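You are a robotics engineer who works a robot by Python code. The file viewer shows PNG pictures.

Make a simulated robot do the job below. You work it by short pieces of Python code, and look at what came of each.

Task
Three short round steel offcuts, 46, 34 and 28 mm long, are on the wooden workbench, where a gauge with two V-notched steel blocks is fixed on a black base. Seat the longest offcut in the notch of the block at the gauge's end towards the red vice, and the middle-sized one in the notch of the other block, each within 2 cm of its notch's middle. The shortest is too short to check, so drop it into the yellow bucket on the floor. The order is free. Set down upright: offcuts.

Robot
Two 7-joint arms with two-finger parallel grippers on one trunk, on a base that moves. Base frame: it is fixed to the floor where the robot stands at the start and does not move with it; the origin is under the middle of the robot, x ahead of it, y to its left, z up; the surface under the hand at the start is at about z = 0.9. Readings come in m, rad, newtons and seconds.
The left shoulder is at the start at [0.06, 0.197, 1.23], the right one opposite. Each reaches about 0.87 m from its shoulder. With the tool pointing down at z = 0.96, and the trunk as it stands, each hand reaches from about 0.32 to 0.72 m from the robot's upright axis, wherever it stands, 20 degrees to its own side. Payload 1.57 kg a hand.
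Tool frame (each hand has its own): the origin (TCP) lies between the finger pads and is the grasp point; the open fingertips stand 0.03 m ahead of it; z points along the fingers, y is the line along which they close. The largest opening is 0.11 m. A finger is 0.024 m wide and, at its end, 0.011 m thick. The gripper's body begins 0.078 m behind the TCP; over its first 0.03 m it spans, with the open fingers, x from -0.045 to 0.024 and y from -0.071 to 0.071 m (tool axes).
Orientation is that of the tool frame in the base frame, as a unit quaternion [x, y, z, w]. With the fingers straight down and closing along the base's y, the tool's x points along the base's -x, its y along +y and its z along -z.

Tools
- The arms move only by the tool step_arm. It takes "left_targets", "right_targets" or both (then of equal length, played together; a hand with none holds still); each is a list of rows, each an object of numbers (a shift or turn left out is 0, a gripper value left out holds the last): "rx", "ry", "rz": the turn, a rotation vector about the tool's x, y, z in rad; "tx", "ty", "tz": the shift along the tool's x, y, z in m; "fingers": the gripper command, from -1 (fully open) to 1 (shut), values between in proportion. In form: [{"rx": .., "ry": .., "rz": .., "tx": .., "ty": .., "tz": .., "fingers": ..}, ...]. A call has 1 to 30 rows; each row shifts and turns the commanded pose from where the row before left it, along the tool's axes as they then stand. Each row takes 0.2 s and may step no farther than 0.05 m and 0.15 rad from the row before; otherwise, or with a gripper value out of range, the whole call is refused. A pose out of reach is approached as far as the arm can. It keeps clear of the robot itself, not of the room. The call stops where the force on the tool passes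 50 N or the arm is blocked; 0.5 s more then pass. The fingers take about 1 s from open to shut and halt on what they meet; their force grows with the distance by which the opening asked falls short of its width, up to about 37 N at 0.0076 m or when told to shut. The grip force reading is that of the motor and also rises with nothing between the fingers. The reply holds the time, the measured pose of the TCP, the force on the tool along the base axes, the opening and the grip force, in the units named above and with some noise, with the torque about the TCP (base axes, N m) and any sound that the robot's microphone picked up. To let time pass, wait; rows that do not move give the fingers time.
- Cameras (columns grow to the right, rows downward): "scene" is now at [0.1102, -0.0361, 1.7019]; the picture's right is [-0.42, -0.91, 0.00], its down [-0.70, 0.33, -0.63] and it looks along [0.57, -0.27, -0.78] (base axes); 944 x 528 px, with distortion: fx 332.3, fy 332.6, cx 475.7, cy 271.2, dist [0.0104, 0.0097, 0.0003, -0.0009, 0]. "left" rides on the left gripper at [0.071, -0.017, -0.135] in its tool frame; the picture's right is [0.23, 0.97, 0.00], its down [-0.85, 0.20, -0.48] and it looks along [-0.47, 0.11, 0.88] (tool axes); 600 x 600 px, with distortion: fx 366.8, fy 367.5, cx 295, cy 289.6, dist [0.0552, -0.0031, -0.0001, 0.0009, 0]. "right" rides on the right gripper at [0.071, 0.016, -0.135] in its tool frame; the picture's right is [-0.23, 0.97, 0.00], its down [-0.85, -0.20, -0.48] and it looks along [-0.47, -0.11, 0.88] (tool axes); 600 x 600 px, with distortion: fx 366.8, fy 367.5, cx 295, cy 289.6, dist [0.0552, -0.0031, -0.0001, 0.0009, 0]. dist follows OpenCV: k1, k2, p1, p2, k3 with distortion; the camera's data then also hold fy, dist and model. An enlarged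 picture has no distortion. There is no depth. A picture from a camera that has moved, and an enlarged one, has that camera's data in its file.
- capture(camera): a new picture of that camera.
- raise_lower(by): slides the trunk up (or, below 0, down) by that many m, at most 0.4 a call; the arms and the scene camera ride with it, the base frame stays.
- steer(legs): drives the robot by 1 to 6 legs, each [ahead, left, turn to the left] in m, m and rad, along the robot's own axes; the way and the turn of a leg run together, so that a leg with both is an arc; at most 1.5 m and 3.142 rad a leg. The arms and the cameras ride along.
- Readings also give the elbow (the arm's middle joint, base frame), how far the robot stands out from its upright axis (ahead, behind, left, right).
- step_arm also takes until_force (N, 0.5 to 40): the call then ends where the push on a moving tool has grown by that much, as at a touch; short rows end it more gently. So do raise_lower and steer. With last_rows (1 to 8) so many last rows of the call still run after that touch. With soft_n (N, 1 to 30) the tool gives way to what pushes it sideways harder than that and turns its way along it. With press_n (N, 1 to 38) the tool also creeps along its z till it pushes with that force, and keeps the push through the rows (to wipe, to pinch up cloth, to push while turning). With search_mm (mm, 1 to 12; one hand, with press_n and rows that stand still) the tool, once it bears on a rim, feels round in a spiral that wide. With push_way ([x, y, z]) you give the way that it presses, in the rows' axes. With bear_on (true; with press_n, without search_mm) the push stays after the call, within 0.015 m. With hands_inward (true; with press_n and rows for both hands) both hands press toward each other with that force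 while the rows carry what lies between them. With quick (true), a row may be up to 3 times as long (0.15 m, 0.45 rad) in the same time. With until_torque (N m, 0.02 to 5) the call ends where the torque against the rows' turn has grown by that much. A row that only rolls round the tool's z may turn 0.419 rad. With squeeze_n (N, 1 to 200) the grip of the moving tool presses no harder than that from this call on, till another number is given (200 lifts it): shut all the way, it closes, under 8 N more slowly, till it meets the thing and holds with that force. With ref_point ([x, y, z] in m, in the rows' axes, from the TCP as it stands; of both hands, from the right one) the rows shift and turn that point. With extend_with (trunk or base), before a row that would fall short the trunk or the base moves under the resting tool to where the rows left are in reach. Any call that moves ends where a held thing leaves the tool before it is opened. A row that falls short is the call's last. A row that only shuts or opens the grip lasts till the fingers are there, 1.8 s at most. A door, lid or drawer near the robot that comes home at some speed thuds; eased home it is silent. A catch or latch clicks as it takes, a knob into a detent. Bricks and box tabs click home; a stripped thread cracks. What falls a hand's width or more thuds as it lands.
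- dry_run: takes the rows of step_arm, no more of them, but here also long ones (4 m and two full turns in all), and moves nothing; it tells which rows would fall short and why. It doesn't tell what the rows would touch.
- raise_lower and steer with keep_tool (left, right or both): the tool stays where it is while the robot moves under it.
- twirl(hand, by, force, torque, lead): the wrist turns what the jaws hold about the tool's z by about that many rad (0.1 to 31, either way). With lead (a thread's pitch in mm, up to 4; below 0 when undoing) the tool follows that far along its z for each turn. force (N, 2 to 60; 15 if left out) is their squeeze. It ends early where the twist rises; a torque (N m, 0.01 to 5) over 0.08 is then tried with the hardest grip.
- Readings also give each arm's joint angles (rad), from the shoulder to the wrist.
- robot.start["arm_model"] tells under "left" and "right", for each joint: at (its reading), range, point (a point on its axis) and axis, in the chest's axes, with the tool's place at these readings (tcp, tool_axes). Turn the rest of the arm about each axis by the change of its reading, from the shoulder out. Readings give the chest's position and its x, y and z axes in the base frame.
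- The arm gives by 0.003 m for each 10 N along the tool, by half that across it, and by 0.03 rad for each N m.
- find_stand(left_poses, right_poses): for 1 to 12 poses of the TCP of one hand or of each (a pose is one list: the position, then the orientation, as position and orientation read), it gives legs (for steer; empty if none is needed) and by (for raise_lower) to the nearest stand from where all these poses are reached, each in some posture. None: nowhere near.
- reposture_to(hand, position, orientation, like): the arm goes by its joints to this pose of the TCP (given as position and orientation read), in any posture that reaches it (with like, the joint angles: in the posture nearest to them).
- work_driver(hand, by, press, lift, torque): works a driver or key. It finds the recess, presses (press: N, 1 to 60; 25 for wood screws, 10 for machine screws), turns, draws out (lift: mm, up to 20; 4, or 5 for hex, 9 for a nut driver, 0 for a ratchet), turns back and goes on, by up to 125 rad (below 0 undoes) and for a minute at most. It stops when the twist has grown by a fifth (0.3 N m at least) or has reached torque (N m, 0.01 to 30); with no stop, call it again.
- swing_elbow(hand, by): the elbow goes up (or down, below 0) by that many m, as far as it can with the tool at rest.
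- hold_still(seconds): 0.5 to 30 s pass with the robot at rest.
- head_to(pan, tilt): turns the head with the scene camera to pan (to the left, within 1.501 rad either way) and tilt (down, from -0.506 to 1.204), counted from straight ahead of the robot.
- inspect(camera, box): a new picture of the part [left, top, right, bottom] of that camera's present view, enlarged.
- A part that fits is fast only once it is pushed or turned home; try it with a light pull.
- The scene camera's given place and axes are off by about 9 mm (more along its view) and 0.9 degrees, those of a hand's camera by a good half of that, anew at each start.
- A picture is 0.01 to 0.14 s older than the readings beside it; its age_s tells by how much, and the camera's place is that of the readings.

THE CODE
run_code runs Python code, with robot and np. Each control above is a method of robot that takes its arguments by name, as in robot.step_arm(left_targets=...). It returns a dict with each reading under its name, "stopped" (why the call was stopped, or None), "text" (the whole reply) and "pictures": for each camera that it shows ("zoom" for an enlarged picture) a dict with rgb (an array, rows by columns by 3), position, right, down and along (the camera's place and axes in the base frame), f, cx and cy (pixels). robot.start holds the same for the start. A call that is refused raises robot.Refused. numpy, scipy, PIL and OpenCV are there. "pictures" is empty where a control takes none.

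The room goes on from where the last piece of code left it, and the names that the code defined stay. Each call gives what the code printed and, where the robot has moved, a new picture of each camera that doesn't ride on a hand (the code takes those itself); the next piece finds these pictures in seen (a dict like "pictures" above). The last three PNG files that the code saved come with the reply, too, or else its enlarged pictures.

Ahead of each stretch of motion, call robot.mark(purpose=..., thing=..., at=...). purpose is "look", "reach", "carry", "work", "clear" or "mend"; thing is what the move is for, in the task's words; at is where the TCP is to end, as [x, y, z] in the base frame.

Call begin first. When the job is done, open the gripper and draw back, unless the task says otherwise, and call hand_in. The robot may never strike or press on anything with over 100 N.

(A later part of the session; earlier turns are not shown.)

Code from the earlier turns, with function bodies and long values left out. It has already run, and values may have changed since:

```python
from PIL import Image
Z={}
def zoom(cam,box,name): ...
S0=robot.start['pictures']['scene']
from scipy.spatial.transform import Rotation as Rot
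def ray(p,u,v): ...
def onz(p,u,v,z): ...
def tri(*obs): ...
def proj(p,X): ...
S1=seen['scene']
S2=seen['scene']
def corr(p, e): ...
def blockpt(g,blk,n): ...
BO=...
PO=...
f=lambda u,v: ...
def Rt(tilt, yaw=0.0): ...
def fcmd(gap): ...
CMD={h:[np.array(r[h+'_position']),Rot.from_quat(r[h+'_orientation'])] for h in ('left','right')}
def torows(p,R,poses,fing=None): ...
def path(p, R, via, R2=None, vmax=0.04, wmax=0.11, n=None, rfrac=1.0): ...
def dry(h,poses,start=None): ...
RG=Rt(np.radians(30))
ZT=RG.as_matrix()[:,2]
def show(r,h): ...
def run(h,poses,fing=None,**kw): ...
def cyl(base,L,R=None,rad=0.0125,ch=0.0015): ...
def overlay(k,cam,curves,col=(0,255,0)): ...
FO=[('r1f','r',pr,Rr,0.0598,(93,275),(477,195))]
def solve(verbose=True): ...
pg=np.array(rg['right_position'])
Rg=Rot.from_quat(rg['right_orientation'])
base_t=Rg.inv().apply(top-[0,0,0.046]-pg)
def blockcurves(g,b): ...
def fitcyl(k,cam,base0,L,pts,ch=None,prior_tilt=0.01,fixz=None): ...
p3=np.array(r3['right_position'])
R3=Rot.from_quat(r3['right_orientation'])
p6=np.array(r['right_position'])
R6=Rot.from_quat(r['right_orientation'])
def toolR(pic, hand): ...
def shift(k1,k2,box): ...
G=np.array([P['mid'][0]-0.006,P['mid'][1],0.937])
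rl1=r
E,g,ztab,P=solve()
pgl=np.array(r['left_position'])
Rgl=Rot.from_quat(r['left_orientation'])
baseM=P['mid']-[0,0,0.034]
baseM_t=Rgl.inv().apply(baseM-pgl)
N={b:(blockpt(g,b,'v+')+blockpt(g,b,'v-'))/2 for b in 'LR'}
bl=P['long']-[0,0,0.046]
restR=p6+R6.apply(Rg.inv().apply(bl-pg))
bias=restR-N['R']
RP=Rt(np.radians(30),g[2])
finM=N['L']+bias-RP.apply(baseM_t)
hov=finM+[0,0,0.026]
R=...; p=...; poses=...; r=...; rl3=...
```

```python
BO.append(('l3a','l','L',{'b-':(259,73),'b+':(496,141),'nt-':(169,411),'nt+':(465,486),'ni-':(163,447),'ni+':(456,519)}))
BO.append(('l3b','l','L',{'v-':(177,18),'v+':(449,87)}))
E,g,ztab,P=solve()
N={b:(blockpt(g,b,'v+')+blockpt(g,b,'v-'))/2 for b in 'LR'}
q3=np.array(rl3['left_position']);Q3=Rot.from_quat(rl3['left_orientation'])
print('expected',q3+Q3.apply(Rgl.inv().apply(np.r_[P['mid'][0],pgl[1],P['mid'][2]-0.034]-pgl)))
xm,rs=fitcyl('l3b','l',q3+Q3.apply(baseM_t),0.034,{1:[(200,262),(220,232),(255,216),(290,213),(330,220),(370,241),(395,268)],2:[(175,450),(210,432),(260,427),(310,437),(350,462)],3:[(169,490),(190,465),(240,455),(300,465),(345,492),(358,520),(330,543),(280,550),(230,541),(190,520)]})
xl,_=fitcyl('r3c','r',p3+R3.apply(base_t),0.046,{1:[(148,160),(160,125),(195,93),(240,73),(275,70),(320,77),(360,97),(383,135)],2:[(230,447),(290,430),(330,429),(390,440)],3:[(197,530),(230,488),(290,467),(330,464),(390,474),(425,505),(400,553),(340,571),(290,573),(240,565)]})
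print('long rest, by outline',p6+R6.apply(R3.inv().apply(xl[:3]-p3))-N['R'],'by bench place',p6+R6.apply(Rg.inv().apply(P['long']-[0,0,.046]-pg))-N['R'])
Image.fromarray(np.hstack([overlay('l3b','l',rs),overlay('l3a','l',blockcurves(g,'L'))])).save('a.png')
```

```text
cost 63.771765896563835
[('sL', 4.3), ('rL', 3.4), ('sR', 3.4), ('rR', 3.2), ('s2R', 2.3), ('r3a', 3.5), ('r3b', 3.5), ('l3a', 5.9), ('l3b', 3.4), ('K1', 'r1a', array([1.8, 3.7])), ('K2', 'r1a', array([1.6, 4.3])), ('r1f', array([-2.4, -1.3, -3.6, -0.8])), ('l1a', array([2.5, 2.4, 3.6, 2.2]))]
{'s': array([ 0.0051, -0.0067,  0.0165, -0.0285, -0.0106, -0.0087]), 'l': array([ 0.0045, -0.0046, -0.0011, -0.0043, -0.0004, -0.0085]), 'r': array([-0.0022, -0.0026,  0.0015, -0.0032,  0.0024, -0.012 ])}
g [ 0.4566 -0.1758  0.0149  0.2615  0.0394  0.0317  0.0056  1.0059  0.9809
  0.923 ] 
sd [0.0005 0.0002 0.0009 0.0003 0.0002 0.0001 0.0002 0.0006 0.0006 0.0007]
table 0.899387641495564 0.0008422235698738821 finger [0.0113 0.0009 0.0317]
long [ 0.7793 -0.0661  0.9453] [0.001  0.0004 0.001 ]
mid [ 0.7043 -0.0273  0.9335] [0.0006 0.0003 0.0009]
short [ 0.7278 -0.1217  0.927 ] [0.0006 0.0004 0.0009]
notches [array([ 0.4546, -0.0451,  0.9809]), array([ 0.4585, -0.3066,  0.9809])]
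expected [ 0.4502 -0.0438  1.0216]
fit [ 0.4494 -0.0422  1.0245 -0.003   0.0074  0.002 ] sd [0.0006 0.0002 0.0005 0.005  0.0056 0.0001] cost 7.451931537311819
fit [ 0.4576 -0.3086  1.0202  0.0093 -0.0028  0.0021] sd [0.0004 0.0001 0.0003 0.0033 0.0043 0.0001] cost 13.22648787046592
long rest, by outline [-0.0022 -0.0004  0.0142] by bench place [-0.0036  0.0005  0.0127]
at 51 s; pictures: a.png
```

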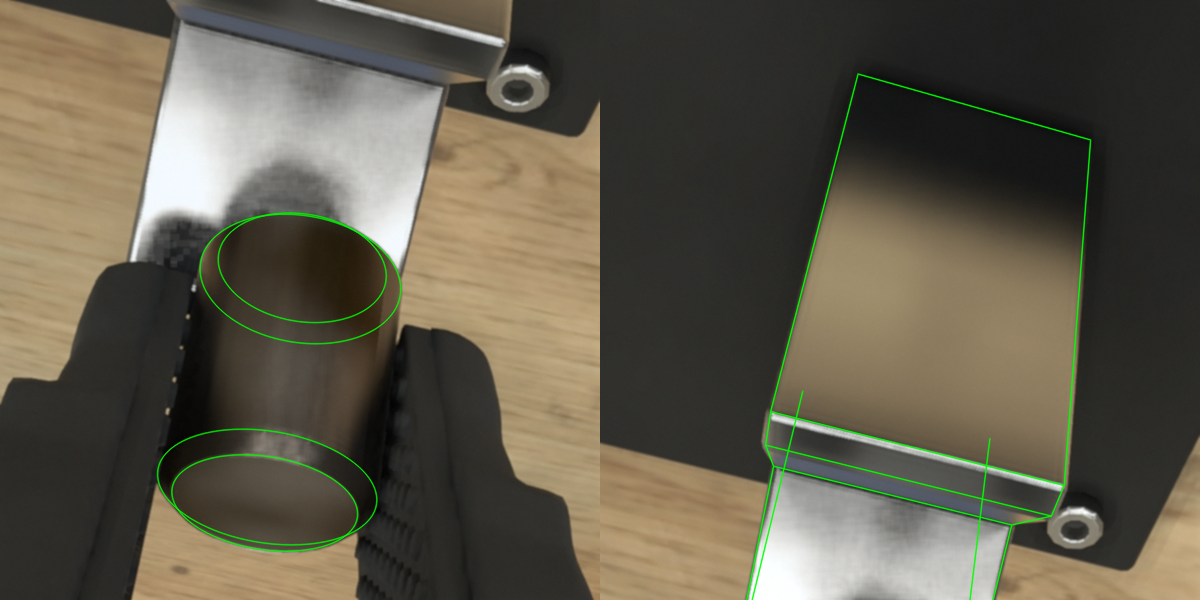

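```python
CMD['left']=[q3,Q3]
ty=Q3.as_matrix()[2,1];Q4=Rot.from_rotvec([-ty,0,0])*Q3
d0=np.array([0.0015,-0.0025,0])
dz=np.cumsum([.003,.005,.005,.005,.003,.002,.0015,.001]+[.0007]*10)
poses=[(q3+d0*min(1,(i+1)/4)-[0,0,z_],Q3*Rot.from_rotvec((Q3.inv()*Q4).as_rotvec()*min(1,(i+1)/4))) for i,z_ in enumerate(dz)]
robot.mark(purpose='carry',thing='middle-sized offcut',at=list(q3+d0-[0,0,0.028]))
r=run('left',poses,until_force=2.0)
q4=np.array(r['left_position']);Q4m=Rot.from_quat(r['left_orientation'])
print('moved',q4-q3,'base moved',q4+Q4m.apply(baseM_t)-q3-Q3.apply(baseM_t),'tool y',Q4m.as_matrix()[:,1])
zoom('left',[210,170,370,330],'a');Z['l4a']=Z['a']
```

```text
t 53.9 stopped stopped in row 11 (left hand): the force on the tool changed by as much as was asked; the commanded pose now lies on the row's line, as far along as the tool got left p [0.4424, -0.0472, 1.0357] q [-0.008, 0.965, 0.003, 0.261] F [0.4, -0.3, 0.1] T [-0.02, 0.0, 0.0] gap 0.0244 grip 21.5 chest z 1.2279
 err [-0.0017 -0.0009  0.0062] [ 0.0017 -0.0044  0.    ]
moved [-0.0002 -0.0034 -0.0263] base moved [-0.     -0.0034 -0.0263] tool y [-0.017   0.9999  0.0016]
a (600, 600, 3) 1379.8 318.8 447.3
at 54 s; pictures: scene, a.png
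```

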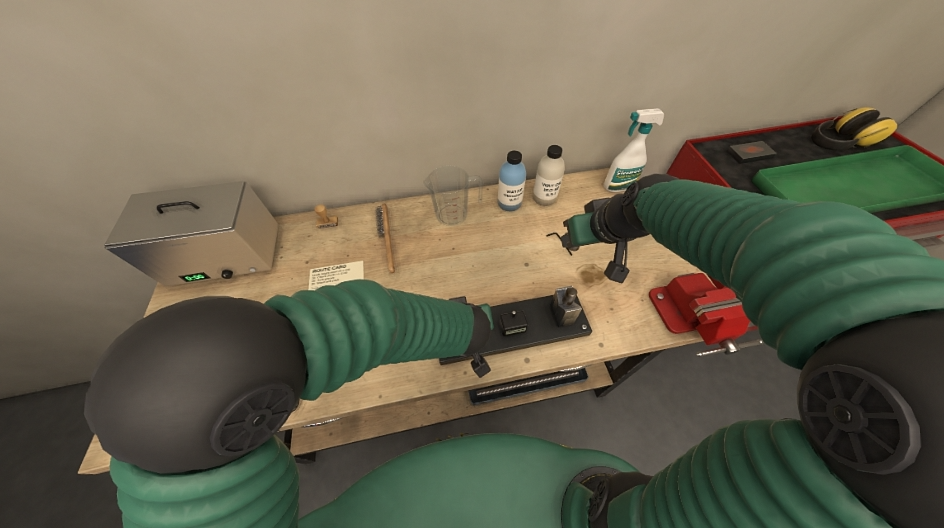

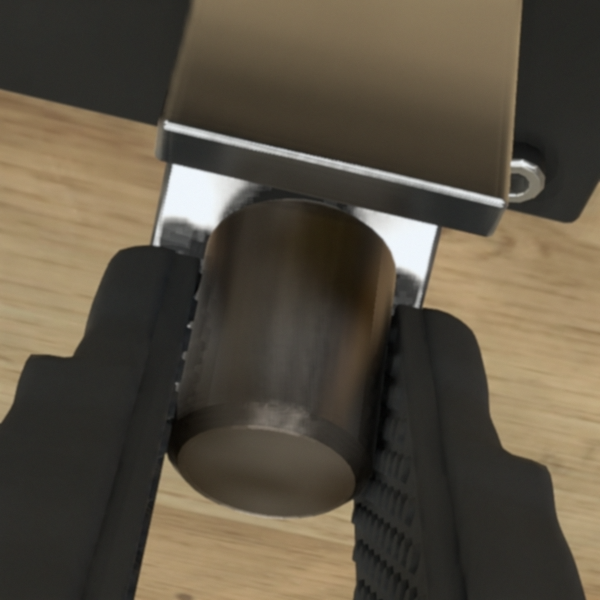

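```python
CMD['left']=[q4,Q4m]
d=np.array([0.0017,0,-0.0024])
poses=[(q4+d*k,Q4m) for k in (0.35,0.7,1,1,1,1,1)]
r=run('left',poses);print(r['left_mean force'])
q5=np.array(r['left_position']);Q5=Rot.from_quat(r['left_orientation'])
print('base moved',q5+Q5.apply(baseM_t)-q3-Q3.apply(baseM_t),'tool y',Q5.as_matrix()[:,1])
zoom('left',[210,170,370,330],'a');Z['l5a']=Z['a']
```

```text
t 55.4 stopped None left p [0.4433, -0.0469, 1.0341] q [-0.008, 0.965, 0.003, 0.261] F [2.9, 1.2, 1.2] T [-0.02, -0.07, 0.0] gap 0.0244 grip 21.4 chest z 1.2279
 err [-0.0008  0.0003  0.0008] [0. 0. 0.]
[2.26, -0.08, 1.72]
base moved [ 0.0009 -0.0031 -0.0279] tool y [-0.017   0.9999  0.0016]
a (600, 600, 3) 1379.8 318.8 447.3
at 55 s; pictures: scene, a.png
```

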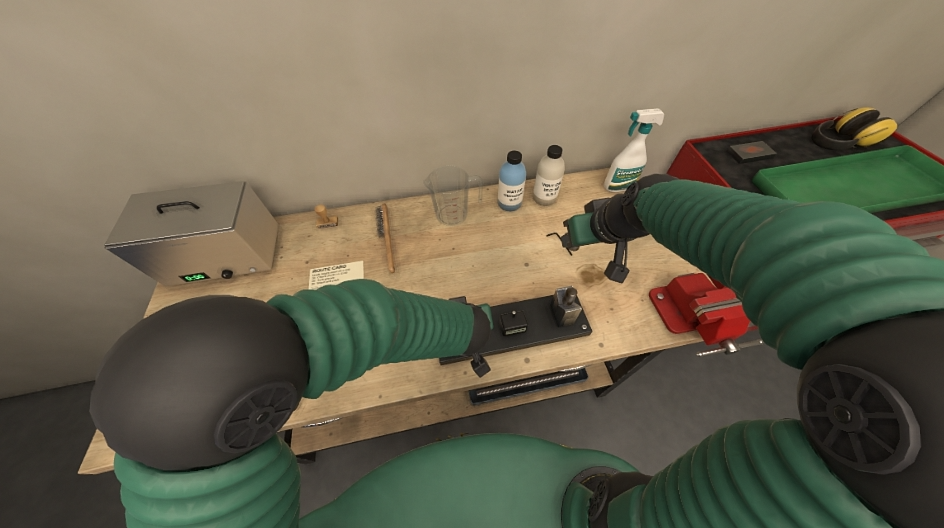

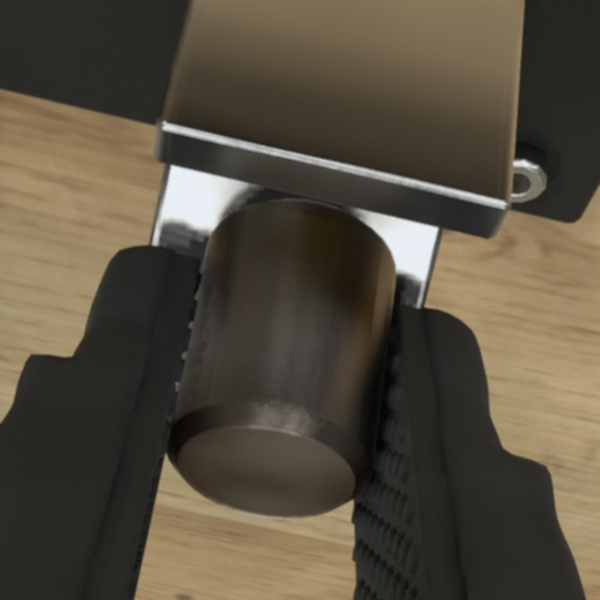

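```python
pc=CMD['left'][0];d=np.array([0.0013,0,-0.0007])
poses=[(pc+d*k,Q4m) for k in (0.5,1,1,1,1,1)]
r=run('left',poses);print(r['left_mean force'])
q6=np.array(r['left_position']);Q6=Rot.from_quat(r['left_orientation'])
print('base moved',q6+Q6.apply(baseM_t)-q3-Q3.apply(baseM_t),'tool y',Q6.as_matrix()[:,1])
zoom('left',[210,170,370,330],'a');Z['l6a']=Z['a']
```

```text
t 56.7 stopped None left p [0.4455, -0.0466, 1.0335] q [-0.008, 0.965, 0.003, 0.261] F [1.4, 0.2, -0.5] T [-0.01, -0.05, -0.05] gap 0.0244 grip 21.3 chest z 1.2279
 err [0.0001 0.0006 0.0009] [0. 0. 0.]
[0.94, -0.35, 0.3]
base moved [ 0.0031 -0.0028 -0.0285] tool y [-0.017   0.9999  0.0016]
a (600, 600, 3) 1379.8 318.8 447.3
at 57 s; pictures: scene, a.png
```

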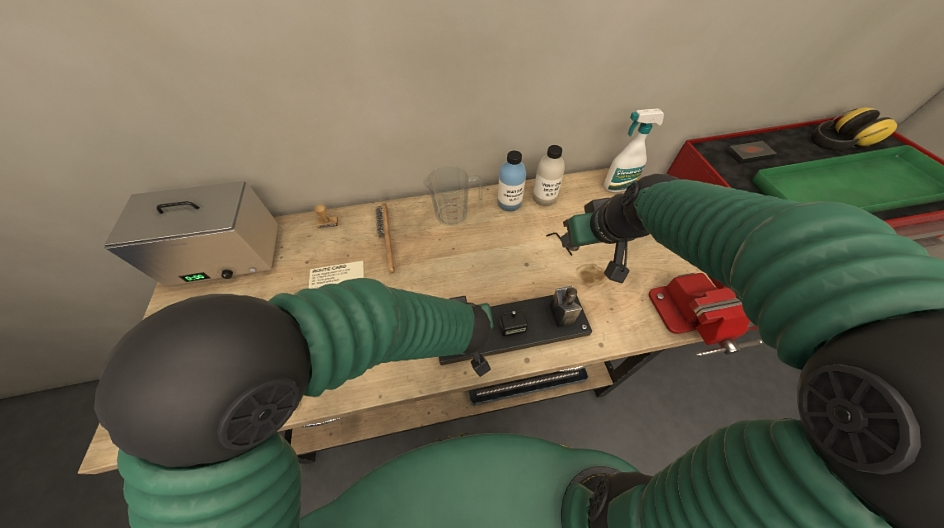

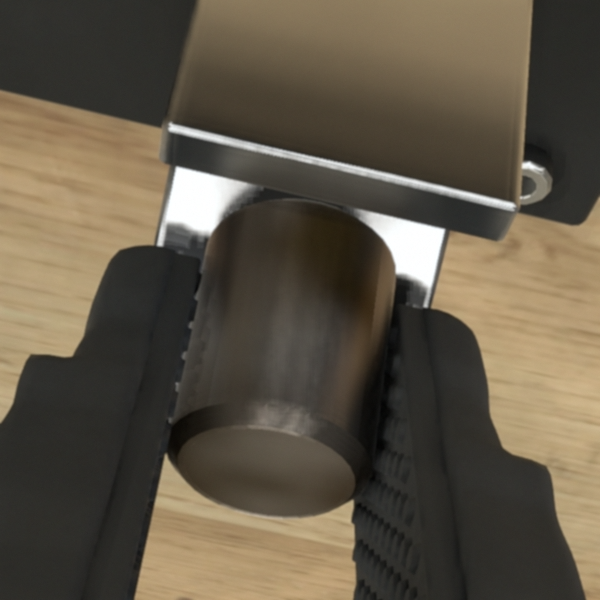

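```python
pc=CMD['left'][0];d=np.array([0.0006,0,-0.0012])
poses=[(pc+d*k,Q4m) for k in (0.5,1,1,1,1,1)]
r=run('left',poses);print(r['left_mean force'])
q7=np.array(r['left_position']);Q7=Rot.from_quat(r['left_orientation'])
print('base moved',q7+Q7.apply(baseM_t)-q3-Q3.apply(baseM_t),'tool y',Q7.as_matrix()[:,1])
zoom('left',[210,170,370,330],'a');Z['l7a']=Z['a']
for a_,b_ in (('l4a','l5a'),('l5a','l6a'),('l6a','l7a')): print(shift(a_,b_,(140,100,200,180)),shift(a_,b_,(460,180,520,250)),shift(a_,b_,(170,400,360,520)))
```

```text
t 58.0 stopped None left p [0.4463, -0.0467, 1.0326] q [-0.008, 0.965, 0.003, 0.261] F [0.2, -0.5, -0.7] T [0.01, -0.04, 0.01] gap 0.0244 grip 21.4 chest z 1.2279
 err [0.0003 0.0005 0.0012] [0. 0. 0.]
[0.49, -0.06, -0.48]
base moved [ 0.0039 -0.0029 -0.0294] tool y [-0.017   0.9999  0.0016]
a (600, 600, 3) 1379.8 318.8 447.3
(-1.47, 0.95, 0.994) (1.62, 1.38, 0.98) (0.02, 0.06, 0.996)
(5.19, 1.23, 0.994) (8.56, 2.08, 0.991) (-0.05, 0.11, 0.995)
(-1.82, 0.05, 0.998) (1.78, 0.79, 0.994) (0.05, 0.05, 0.997)
at 58 s; pictures: scene, a.png
```

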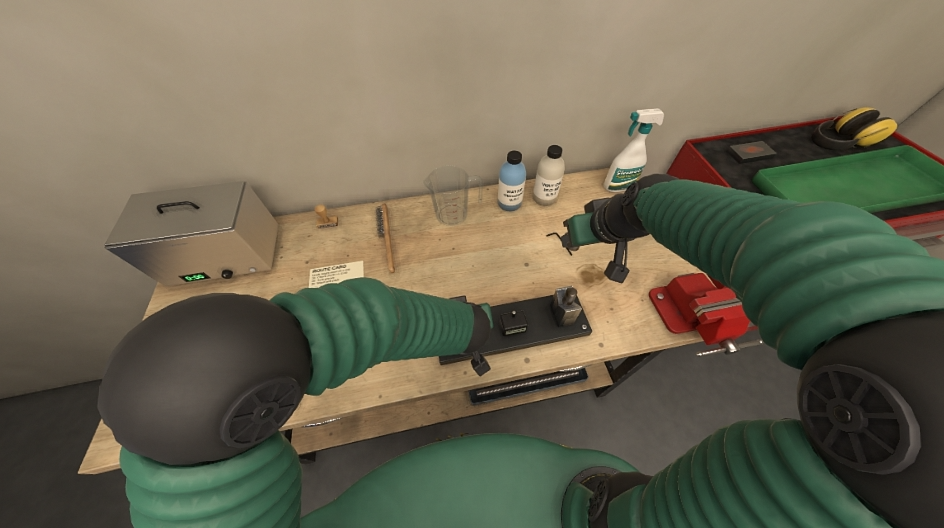

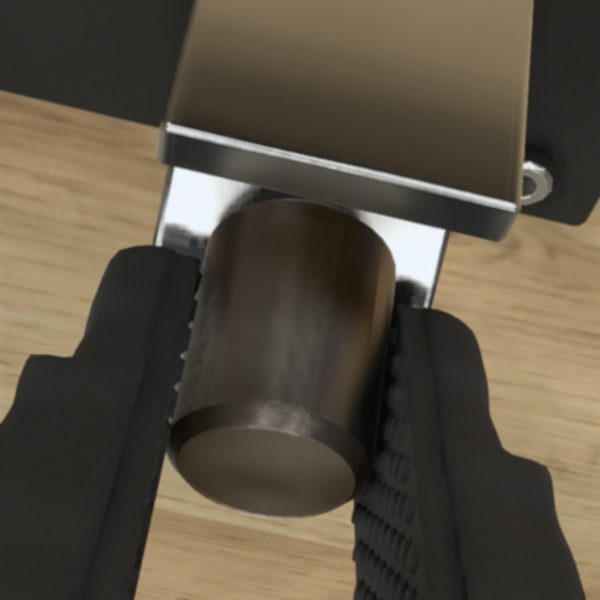

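```python
pc=CMD['left'][0];d=np.array([0.00045,0,-0.00055])
poses=[(pc+d*k,Q4m) for k in range(1,13)]
r=run('left',poses,until_force=2.5)
q8=np.array(r['left_position']);Q8=Rot.from_quat(r['left_orientation'])
print('base moved',q8+Q8.apply(baseM_t)-q3-Q3.apply(baseM_t),'tool y',Q8.as_matrix()[:,1])
zoom('left',[210,170,370,330],'a');Z['l8a']=Z['a']
for a_,b_ in (('l7a','l8a'),): print(shift(a_,b_,(140,100,200,180)),shift(a_,b_,(460,180,520,250)),shift(a_,b_,(170,400,360,520)))
```

```text
t 59.0 stopped stopped in row 2 (left hand): the force on the tool changed by as much as was asked; the commanded pose now lies on the row's line, as far along as the tool got left p [0.4461, -0.0465, 1.0328] q [-0.008, 0.965, 0.003, 0.261] F [0.8, -0.6, -1.4] T [-0.02, -0.02, 0.01] gap 0.0244 grip 21.5 chest z 1.2279
 err [-0.0053  0.0007  0.008 ] [0. 0. 0.]
base moved [ 0.0037 -0.0027 -0.0292] tool y [-0.017   0.9999  0.0016]
a (600, 600, 3) 1379.8 318.8 447.3
(-2.19, -0.59, 0.994) (-2.98, -0.79, 0.995) (0.02, 0.0, 0.999)
at 59 s; pictures: scene, a.png
```

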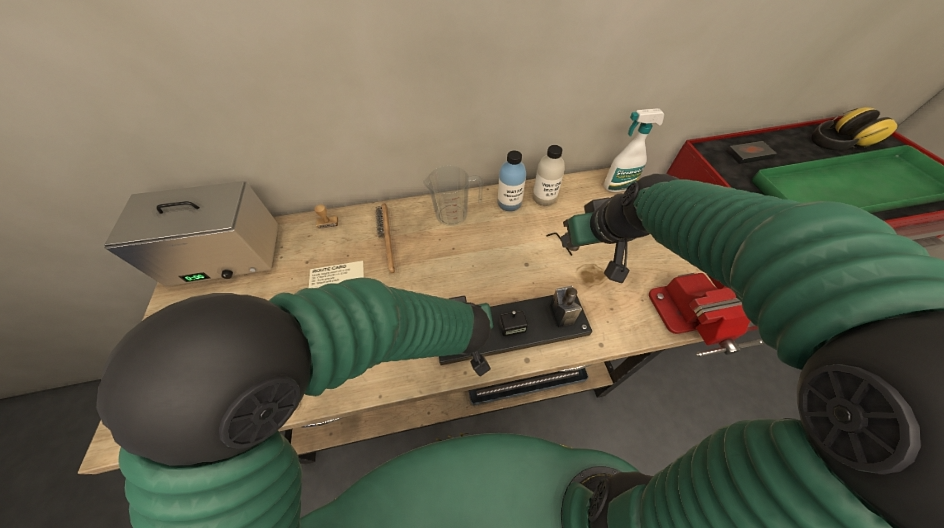

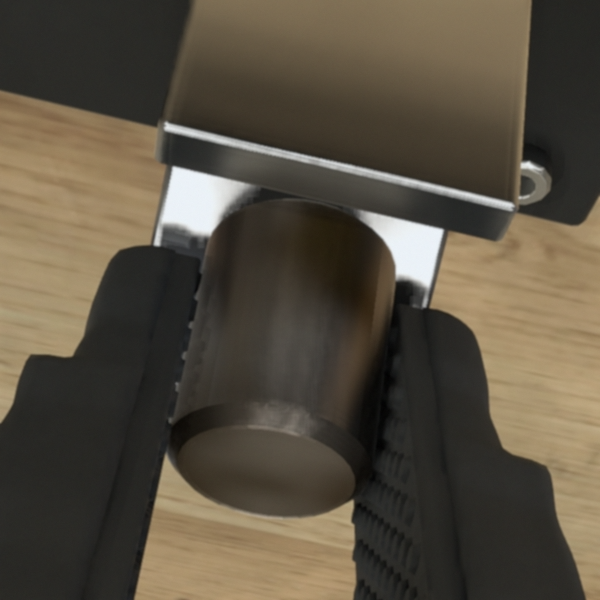

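```python
CMD['left']=[q8,Q8];d=np.array([0.0003,0,-0.0009])
r=run('left',[(q8+d*k,Q8) for k in (0.6,1,1,1)]);print(r['left_mean force'])
q9=np.array(r['left_position']);Q9=Rot.from_quat(r['left_orientation']);print('tool y',Q9.as_matrix()[:,1])
F=r['left_mean force']
if F[2]>-0.6 and abs(Q9.as_matrix()[2,1])<0.005:
    robot.mark(purpose='clear',thing='middle-sized offcut',at=list(q9))
    r=run('left',[tuple(CMD['left'])]*6,fcmd(0.031));print(r['left_mean force'])
zoom('left',[210,170,370,330],'a');Z['l9a']=Z['a']
zoom('scene',[540,275,600,330],'c');Z['sLong2']=Z['c']
print(shift('sLong1','sLong2',(440,115,545,210)),shift('sLong1','sLong2',(400,300,600,380)))
```

```text
t 59.8 stopped None left p [0.4464, -0.0464, 1.0326] q [-0.008, 0.965, 0.003, 0.261] F [0.9, -1.0, -0.1] T [-0.05, 0.01, 0.02] gap 0.0244 grip 22.0 chest z 1.2279
 err [0.     0.0001 0.0007] [0. 0. 0.]
[-0.59, 0.58, 0.33]
tool y [-0.017   0.9999  0.0016]
t 61.4 stopped None left p [0.4466, -0.0471, 1.031] q [-0.008, 0.966, 0.003, 0.259] F [0.4, 0.2, 0.1] T [-0.01, 0.0, 0.01] gap 0.0314 grip 0.0 chest z 1.2279
 err [ 0.0002 -0.0006 -0.0009] [-0.      0.0044 -0.    ]
[0.16, -0.01, 0.12]
a (600, 600, 3) 1379.8 318.8 447.3
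c (523, 944, 3) 3162.7 -425.0 -36.1
(-2.71, -2.03, 0.991) (-2.47, -2.15, 0.986)
at 61 s; pictures: scene, a.png, c.png
```

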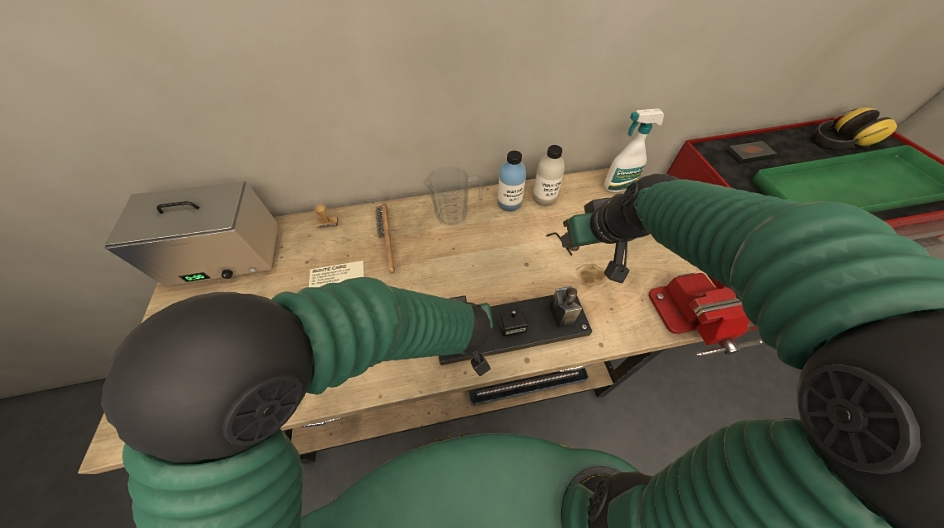

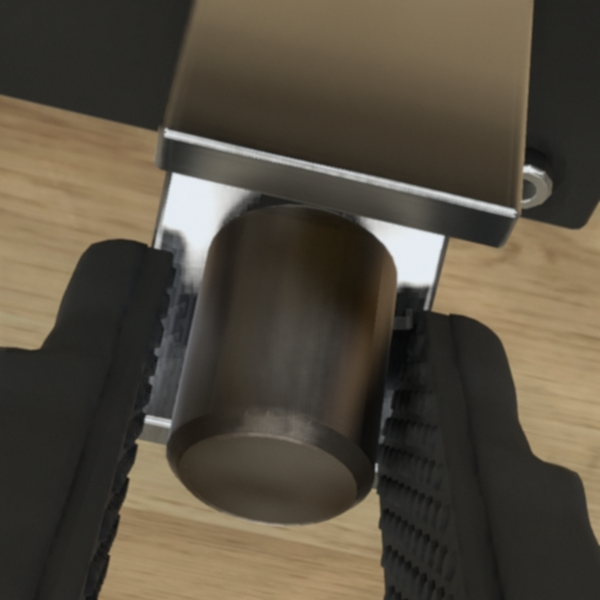

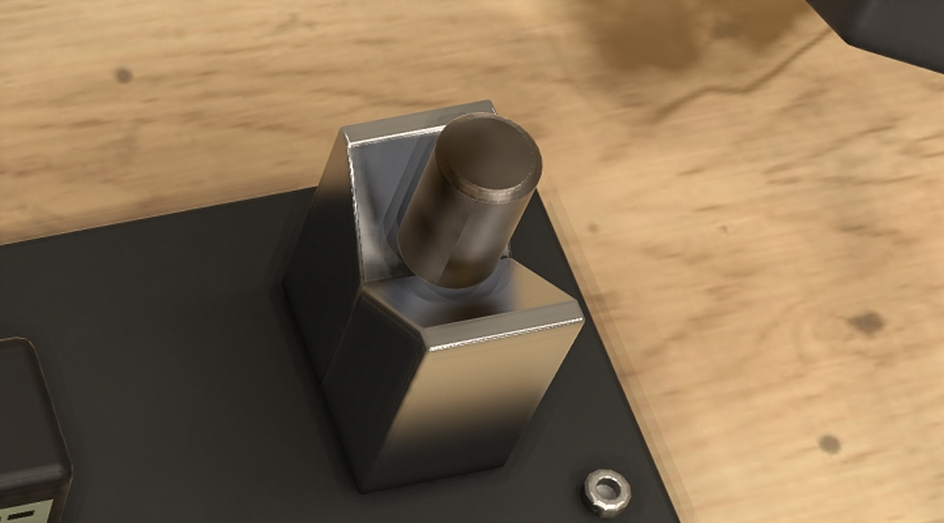

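```python
p,R=CMD['left'];up=np.array([0.44,0.10,1.18])
poses=[(p,R)]+path(p,R,[p+[0,0,0.09],p+[-0.005,0,0.15],up],R,vmax=0.04)
print(np.array([p_ for p_,_ in poses]));dry('left',poses)
robot.mark(purpose='clear',thing='middle-sized offcut',at=list(up))
r=run('left',poses,[fcmd(0.06)]*3+list(np.linspace(fcmd(0.06),-1,len(poses)-3)))
zoom('scene',[420,275,600,365],'a');Z['sBoth']=Z['a']
zoom('scene',[430,295,490,350],'b');Z['sMid1']=Z['b']
print('S2 floor corners',[onz(corr(S2,E['s']),u,v,0)[:2] for u,v in ((943,255),(943,400),(943,527),(680,527))])
print('S1 floor corners',[onz(corr(S1,E['s']),u,v,0)[:2] for u,v in ((0,490),(0,527),(270,527),(370,357))])
```

```text
[[ 0.4464 -0.0465  1.0319]
 [ 0.4464 -0.0465  1.0389]
 [ 0.4463 -0.0464  1.058 ]
 [ 0.4458 -0.045   1.0861]
 [ 0.4447 -0.0385  1.1196]
 [ 0.4431 -0.0192  1.1508]
 [ 0.4417  0.0127  1.1694]
 [ 0.4408  0.0459  1.1771]
 [ 0.4403  0.0739  1.1796]
 [ 0.4401  0.093   1.18  ]
 [ 0.44    0.1     1.18  ]]
every row is in reach
t 65.4 stopped None left p [0.4399, 0.0998, 1.1794] q [-0.006, 0.966, -0.001, 0.259] F [0.1, 0.2, -0.4] T [0.03, -0.02, 0.0] gap 0.11 grip 0.0 chest z 1.2296
 err [-0.0001 -0.0002 -0.0006] [-0.0067  0.0043 -0.006 ]
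a (523, 944, 3) 1743.5 292.1 5.9
b (523, 944, 3) 3167.4 621.3 -226.7
S2 floor corners [array([-2.9   , -1.9002]), array([-2.1622, -0.8904]), array([-1.7648, -0.3725]), array([-0.7743, -0.2471])]
S1 floor corners [array([-1.6854,  1.0059]), array([-1.6212,  0.8544]), array([-0.6774,  0.4554]), array([-0.1938,  1.046 ])]
at 65 s; pictures: scene, a.png, b.png
```

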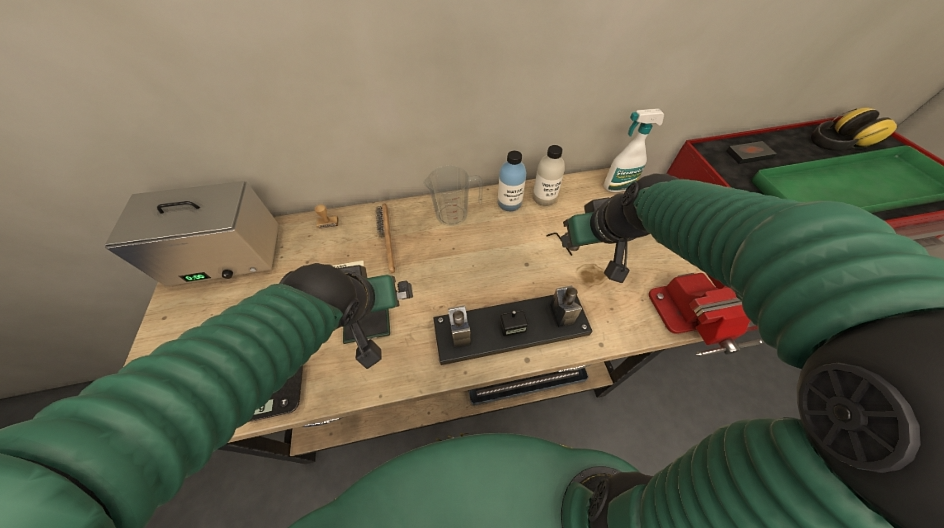

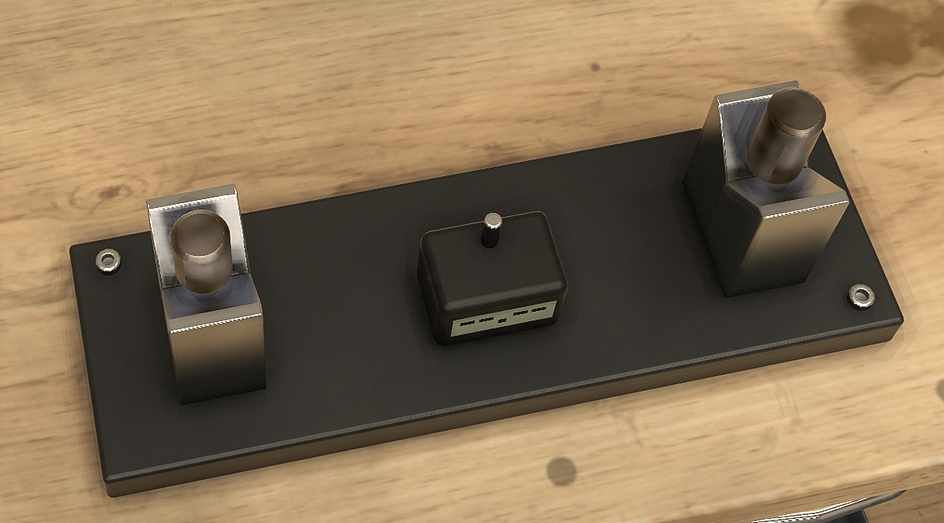

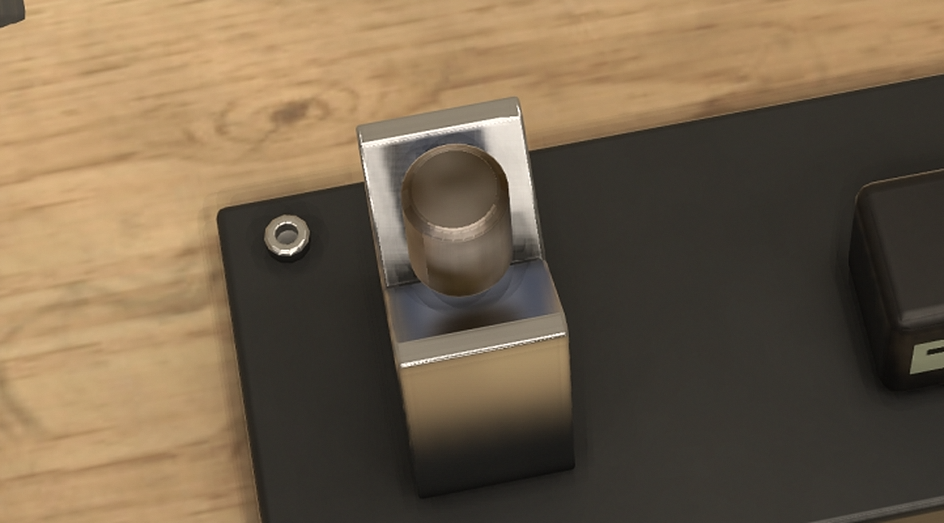

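```python
robot.mark(purpose='look',thing='yellow bucket',at=list(CMD['right'][0]))
r=robot.head_to(pan=1.5,tilt=1.0);print(r['text'])
```

```text
clock: 67.5
left_position: [0.4401, 0.0998, 1.1792]
left_orientation: [-0.006, 0.966, -0.001, 0.259]
left_contact_force: [0.1, 1.1, 0.1]
left_wrist_torque: [0.03, -0.01, 0.04]
left_finger_gap: 0.11
left_grip_force: 0.1
left_joint angles: [-0.014, -0.112, 0.326, 2.3, -0.307, 0.468, 0.602]
left_elbow: [0.0595, 0.1868, 1.5431]
right_position: [0.5, -0.2998, 1.1797]
right_orientation: [-0.002, 0.966, -0.002, 0.259]
right_contact_force: [0.3, 0.1, -1.0]
right_wrist_torque: [-0.01, -0.01, 0.01]
right_finger_gap: 0.0242
right_grip_force: 21.3
right_joint angles: [0.763, 0.077, 0.469, 2.105, 0.25, 0.476, -0.503]
right_elbow: [0.1088, -0.2231, 1.5392]
trunk travel left (down, up): [-0.725, 0.265]
robot x, y, heading: [0.0007, 0.0005, 0.001]
stands out: [0.525, 0.29, 0.265, 0.356]
chest position: [0.0013, -0.0008, 1.2296]
chest axes: [[1.0, 0.0, -0.0015], [0.0, 1.0, 0.0006], [0.0015, -0.0006, 1.0]]
head pan, tilt: [1.499, 1.002]
at 67 s; pictures: scene
```

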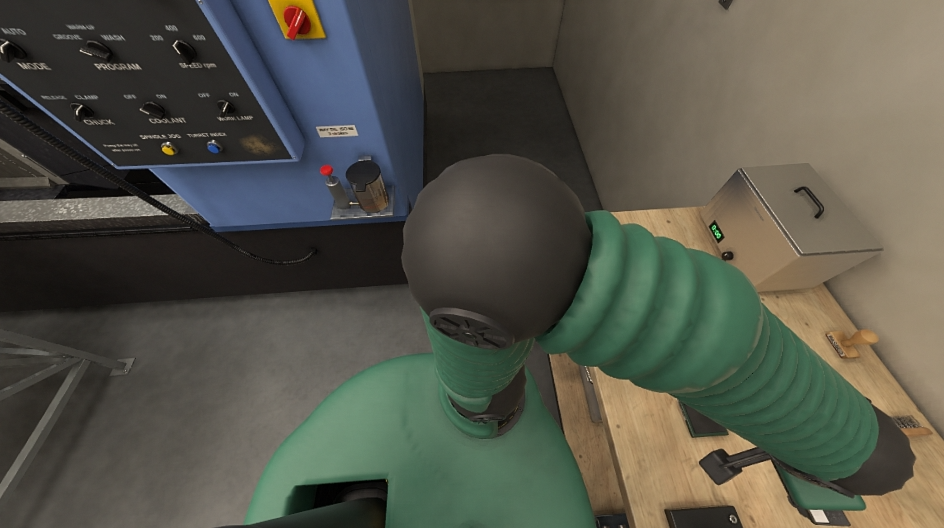

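```python
S3=seen['scene'];Z['S3']=S3
c3_=corr(S3,E['s']);c2_=corr(S2,E['s']);c1_=corr(S1,E['s']);c0_=corr(S0,E['s'])
print('stand foot',onz(c3_,122,366,0),'corners',[onz(c3_,u,v,0)[:2] for u,v in ((0,527),(245,527),(0,312),(400,284),(425,73),(553,68))])
print('bench',[onz(c1_,478,264,0.9)[:2],onz(c2_,190,259,0.9)[:2],onz(c2_,383,312,0.9)[:2]])
print('cabinet foot',onz(c2_,418,240,0)[:2],onz(c2_,395,325,0)[:2],'bench leg',onz(c2_,412,392,0)[:2],'bin',onz(c2_,490,262,0)[:2],'table legs',onz(c2_,588,284,0)[:2],onz(c2_,726,291,0)[:2])
for h in (0.9,1.0,1.1): print(h,[onz(c2_,u,v,h)[:2] for u,v in ((216,203),(358,208),(395,114))])
# floor mosaic
xs=np.arange(-3.5,1.5,0.01);ys=np.arange(-2.5,3,0.01);XX,YY=np.meshgrid(xs,ys,indexing='ij');W=np.stack([XX.ravel(),YY.ravel(),0*XX.ravel()],1)
ims=[]
for c_ in (c2_,c3_):
    dpt=(W-c_['position'])@c_['along'];uv=proj(c_,W);ok=(dpt>0.2)&(uv[:,0]>=0)&(uv[:,0]<943)&(uv[:,1]>=0)&(uv[:,1]<527)
    im=np.zeros((len(W),3),np.uint8);im[ok]=c_['rgb'][uv[ok,1].astype(int),uv[ok,0].astype(int)];ims.append(im.reshape(len(xs),len(ys),3))
m=np.where((YY<0)[...,None],ims[0],ims[1]);Image.fromarray(m[::-1,::-1]).resize((1100,1000)).save('a.png')
zoom('scene',[0,280,260,528],'b')
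```

```text
stand foot [-1.6881  0.6621  0.    ] corners [array([-1.8058,  0.0648]), array([-0.894 , -0.0308]), array([-2.4251,  1.0063]), array([-0.3477,  1.0406]), array([-0.2437,  3.238 ]), array([0.936 , 3.2388])]
bench [array([0.319 , 0.7378]), array([ 0.9968, -0.7346]), array([ 0.3397, -0.5896])]
cabinet foot [ 0.592  -1.7573] [ 0.5898 -1.057 ] bench leg [ 0.4102 -0.6813] bin [ 0.0648 -1.5913] table legs [-0.5728 -1.457 ] [-1.4241 -1.4745]
0.9 [array([ 1.0758, -1.006 ]), array([ 0.549 , -1.0249]), array([ 0.5873, -1.7587])]
1.0 [array([ 0.9453, -0.8927]), array([ 0.4847, -0.9093]), array([ 0.5181, -1.551 ])]
1.1 [array([ 0.8148, -0.7794]), array([ 0.4203, -0.7936]), array([ 0.4489, -1.3432])]
b (523, 944, 3) 715.2 1048.1 -17.6
at 67 s; pictures: a.png, b.png
```

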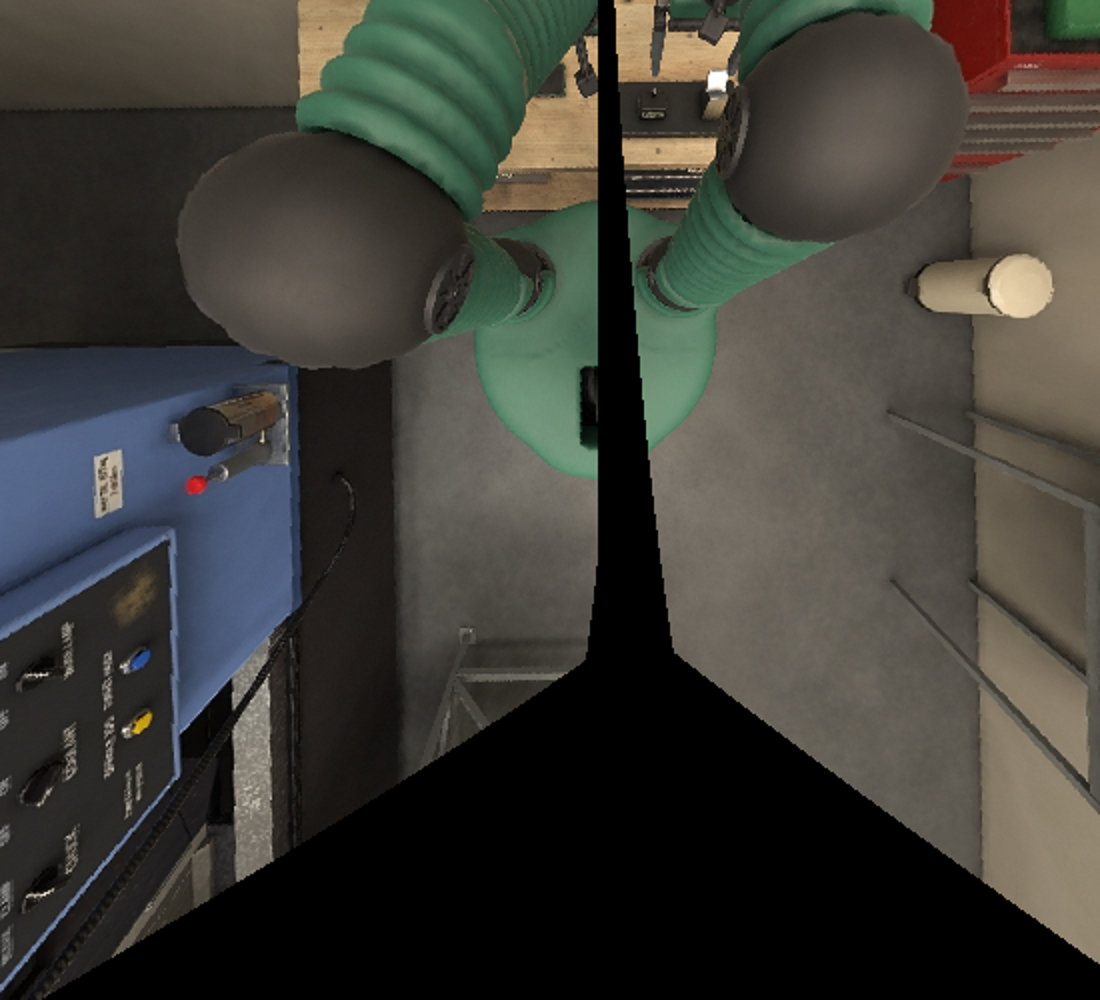

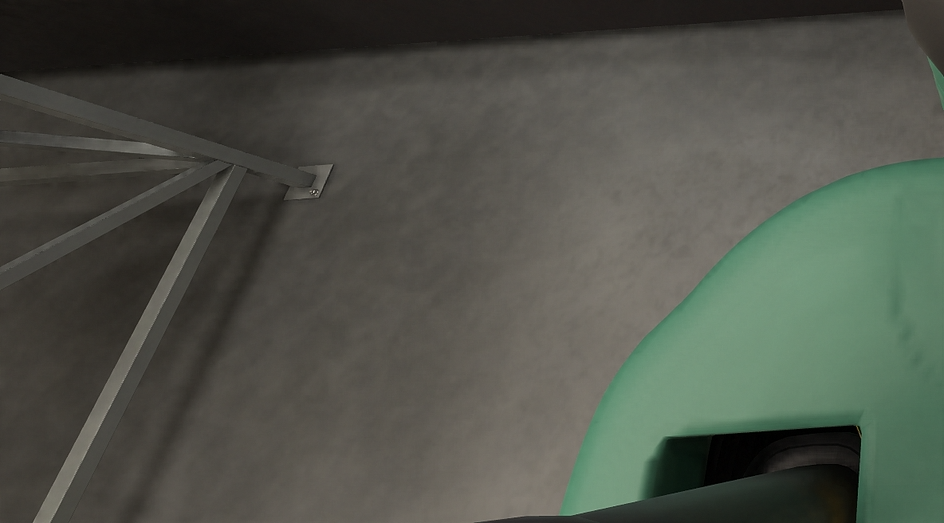

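```python
robot.mark(purpose='look',thing='yellow bucket',at=[0.41,0.40,1.18])
r=robot.steer(legs=[[-0.07,0.33,0.7]]);print(r['text'])
```

```text
clock: 70.4
left_position: [0.0992, 0.6392, 1.1784]
left_orientation: [-0.335, 0.906, 0.087, 0.244]
left_contact_force: [0.3, 0.0, 0.8]
left_wrist_torque: [-0.01, -0.03, -0.02]
left_finger_gap: 0.11
left_grip_force: 0.0
left_joint angles: [-0.014, -0.112, 0.326, 2.3, -0.307, 0.468, 0.602]
left_elbow: [-0.2523, 0.4583, 1.541]
right_position: [0.3999, 0.3704, 1.1781]
right_orientation: [-0.331, 0.907, 0.087, 0.244]
right_contact_force: [-0.4, 0.3, -1.6]
right_wrist_torque: [0.03, -0.01, 0.01]
right_finger_gap: 0.0242
right_grip_force: 21.4
right_joint angles: [0.763, 0.077, 0.469, 2.105, 0.248, 0.475, -0.501]
right_elbow: [0.0542, 0.178, 1.5351]
trunk travel left (down, up): [-0.725, 0.265]
robot x, y, heading: [-0.1704, 0.2815, 0.691]
stands out: [0.525, 0.33, 0.308, 0.355]
chest position: [-0.1737, 0.2812, 1.2277]
chest axes: [[0.7683, 0.6401, -0.0016], [-0.6401, 0.7683, 0.0], [0.0012, 0.001, 1.0]]
head pan, tilt: [1.499, 1.002]
at 70 s; pictures: scene
```

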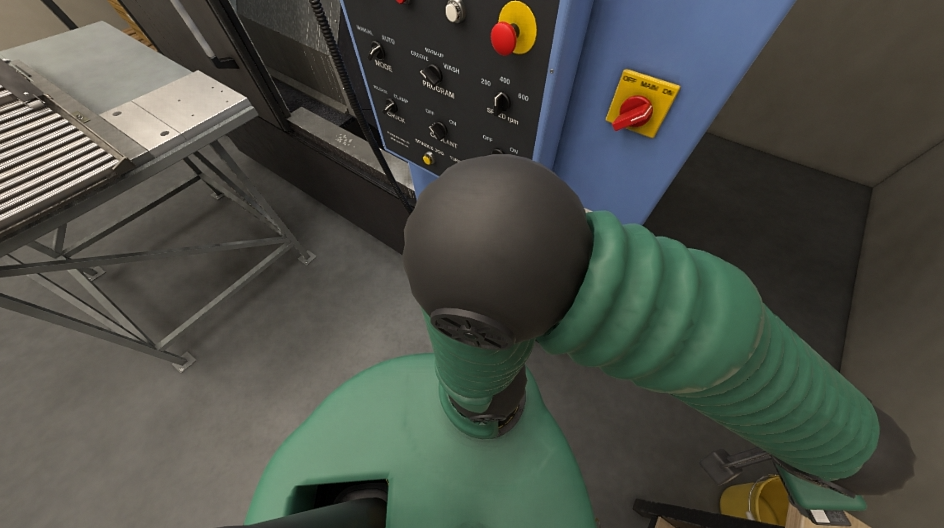

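```python
rs4=r;S4=seen['scene'];Z['S4']=S4
zoom('scene',[620,430,900,528],'a');Z['s4a']=Z['a']
Z['L4']=robot.capture(camera='left')['pictures']['left'];Z['R4']=robot.capture(camera='right')['pictures']['right']
Image.fromarray(np.hstack([Z['L4']['rgb'],Z['R4']['rgb']])).save('b.png')
c4=corr(S4,E['s'])
for h in (0,0.2,0.25,0.3): print(h,onz(c4,775,495,h),onz(c4,735,500,h))
```

```text
a (523, 944, 3) 1187.5 -509.9 -441.3
0 [0.824  1.0499 0.    ] [0.702  0.9338 0.    ]
0.2 [0.7023 0.97   0.2   ] [0.5949 0.8677 0.2   ]
0.25 [0.6719 0.95   0.25  ] [0.5681 0.8511 0.25  ]
0.3 [0.6415 0.93   0.3   ] [0.5413 0.8346 0.3   ]
at 70 s; pictures: a.png, b.png
```

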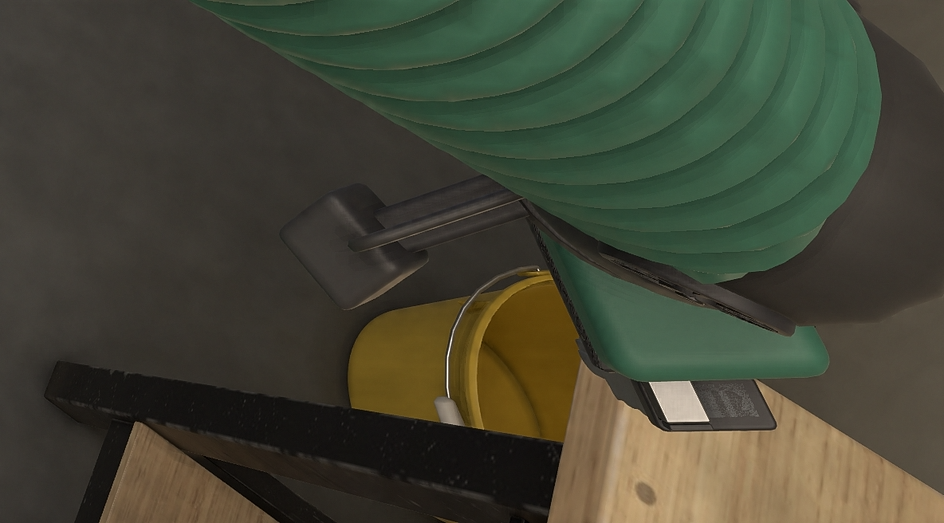

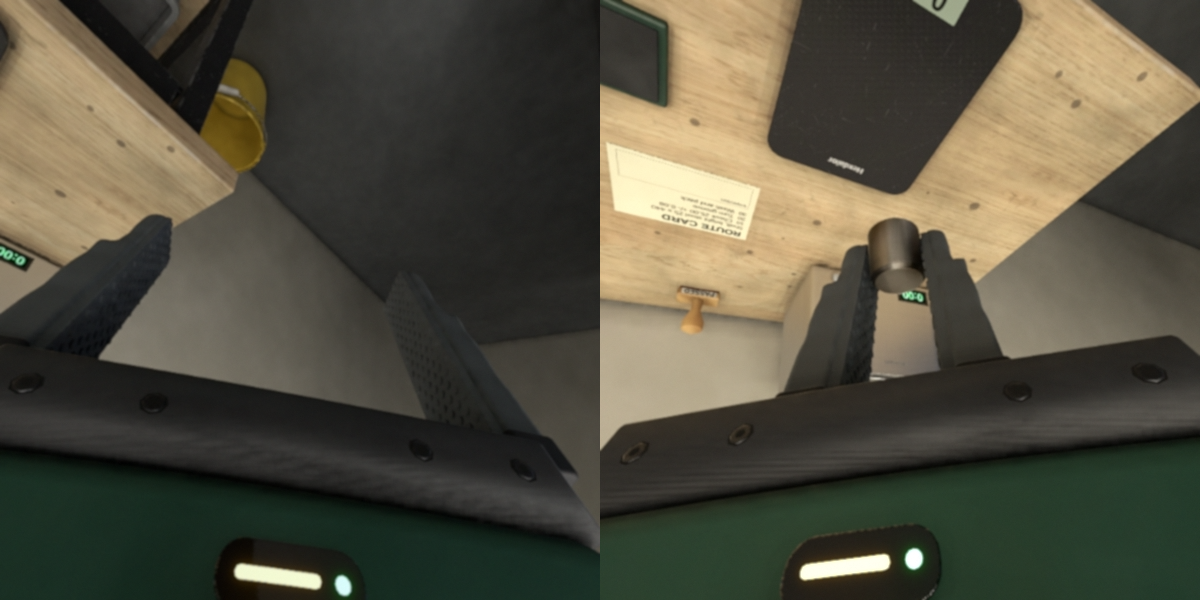

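```python
robot.mark(purpose='look',thing='yellow bucket',at=list(rs4['right_position']))
r=robot.head_to(pan=0.1,tilt=1.05)
S5=robot.capture(camera='scene')['pictures']['scene'];Z['S5']=S5
c1_=corr(S1,E['s']);c3_=corr(S3,E['s']);c4=corr(S4,E['s']);c5=corr(S5,E['s'])
print('switch',tri((c1_,165,133),(c3_,295,18),(c4,632,110)))
print('panel corner',tri((c1_,197,267),(c3_,301,160)))
print('yellow btn',tri((c1_,10,292),(c3_,169,148),(c4,428,159)))
print('shelf',tri((c1_,245,319),(c3_,333,217)),tri((c1_,315,300),(c3_,393,213)))
print('red knob',tri((c1_,230,271),(c3_,327,170)))
zoom('left',[170,20,320,220],'a');Z['l4b']=Z['a']
```

```text
switch (array([-0.2978,  0.9515,  1.3396]), [0.0017, 0.0029, 0.0013])
panel corner (array([-0.432 ,  0.9155,  1.0016]), [0.0005, 0.0005])
yellow btn (array([-0.7038,  0.8536,  1.1014]), [0.0021, 0.0022, 0.0018])
shelf (array([-0.3343,  0.7426,  0.94  ]), [0.0001, 0.0001]) (array([-0.1555,  0.7271,  0.9596]), [0.0025, 0.0025])
red knob (array([-0.3506,  0.873 ,  0.9977]), [0.0003, 0.0003])
a (600, 600, 3) 1141.4 454.2 814.4
at 72 s; pictures: scene, a.png
```

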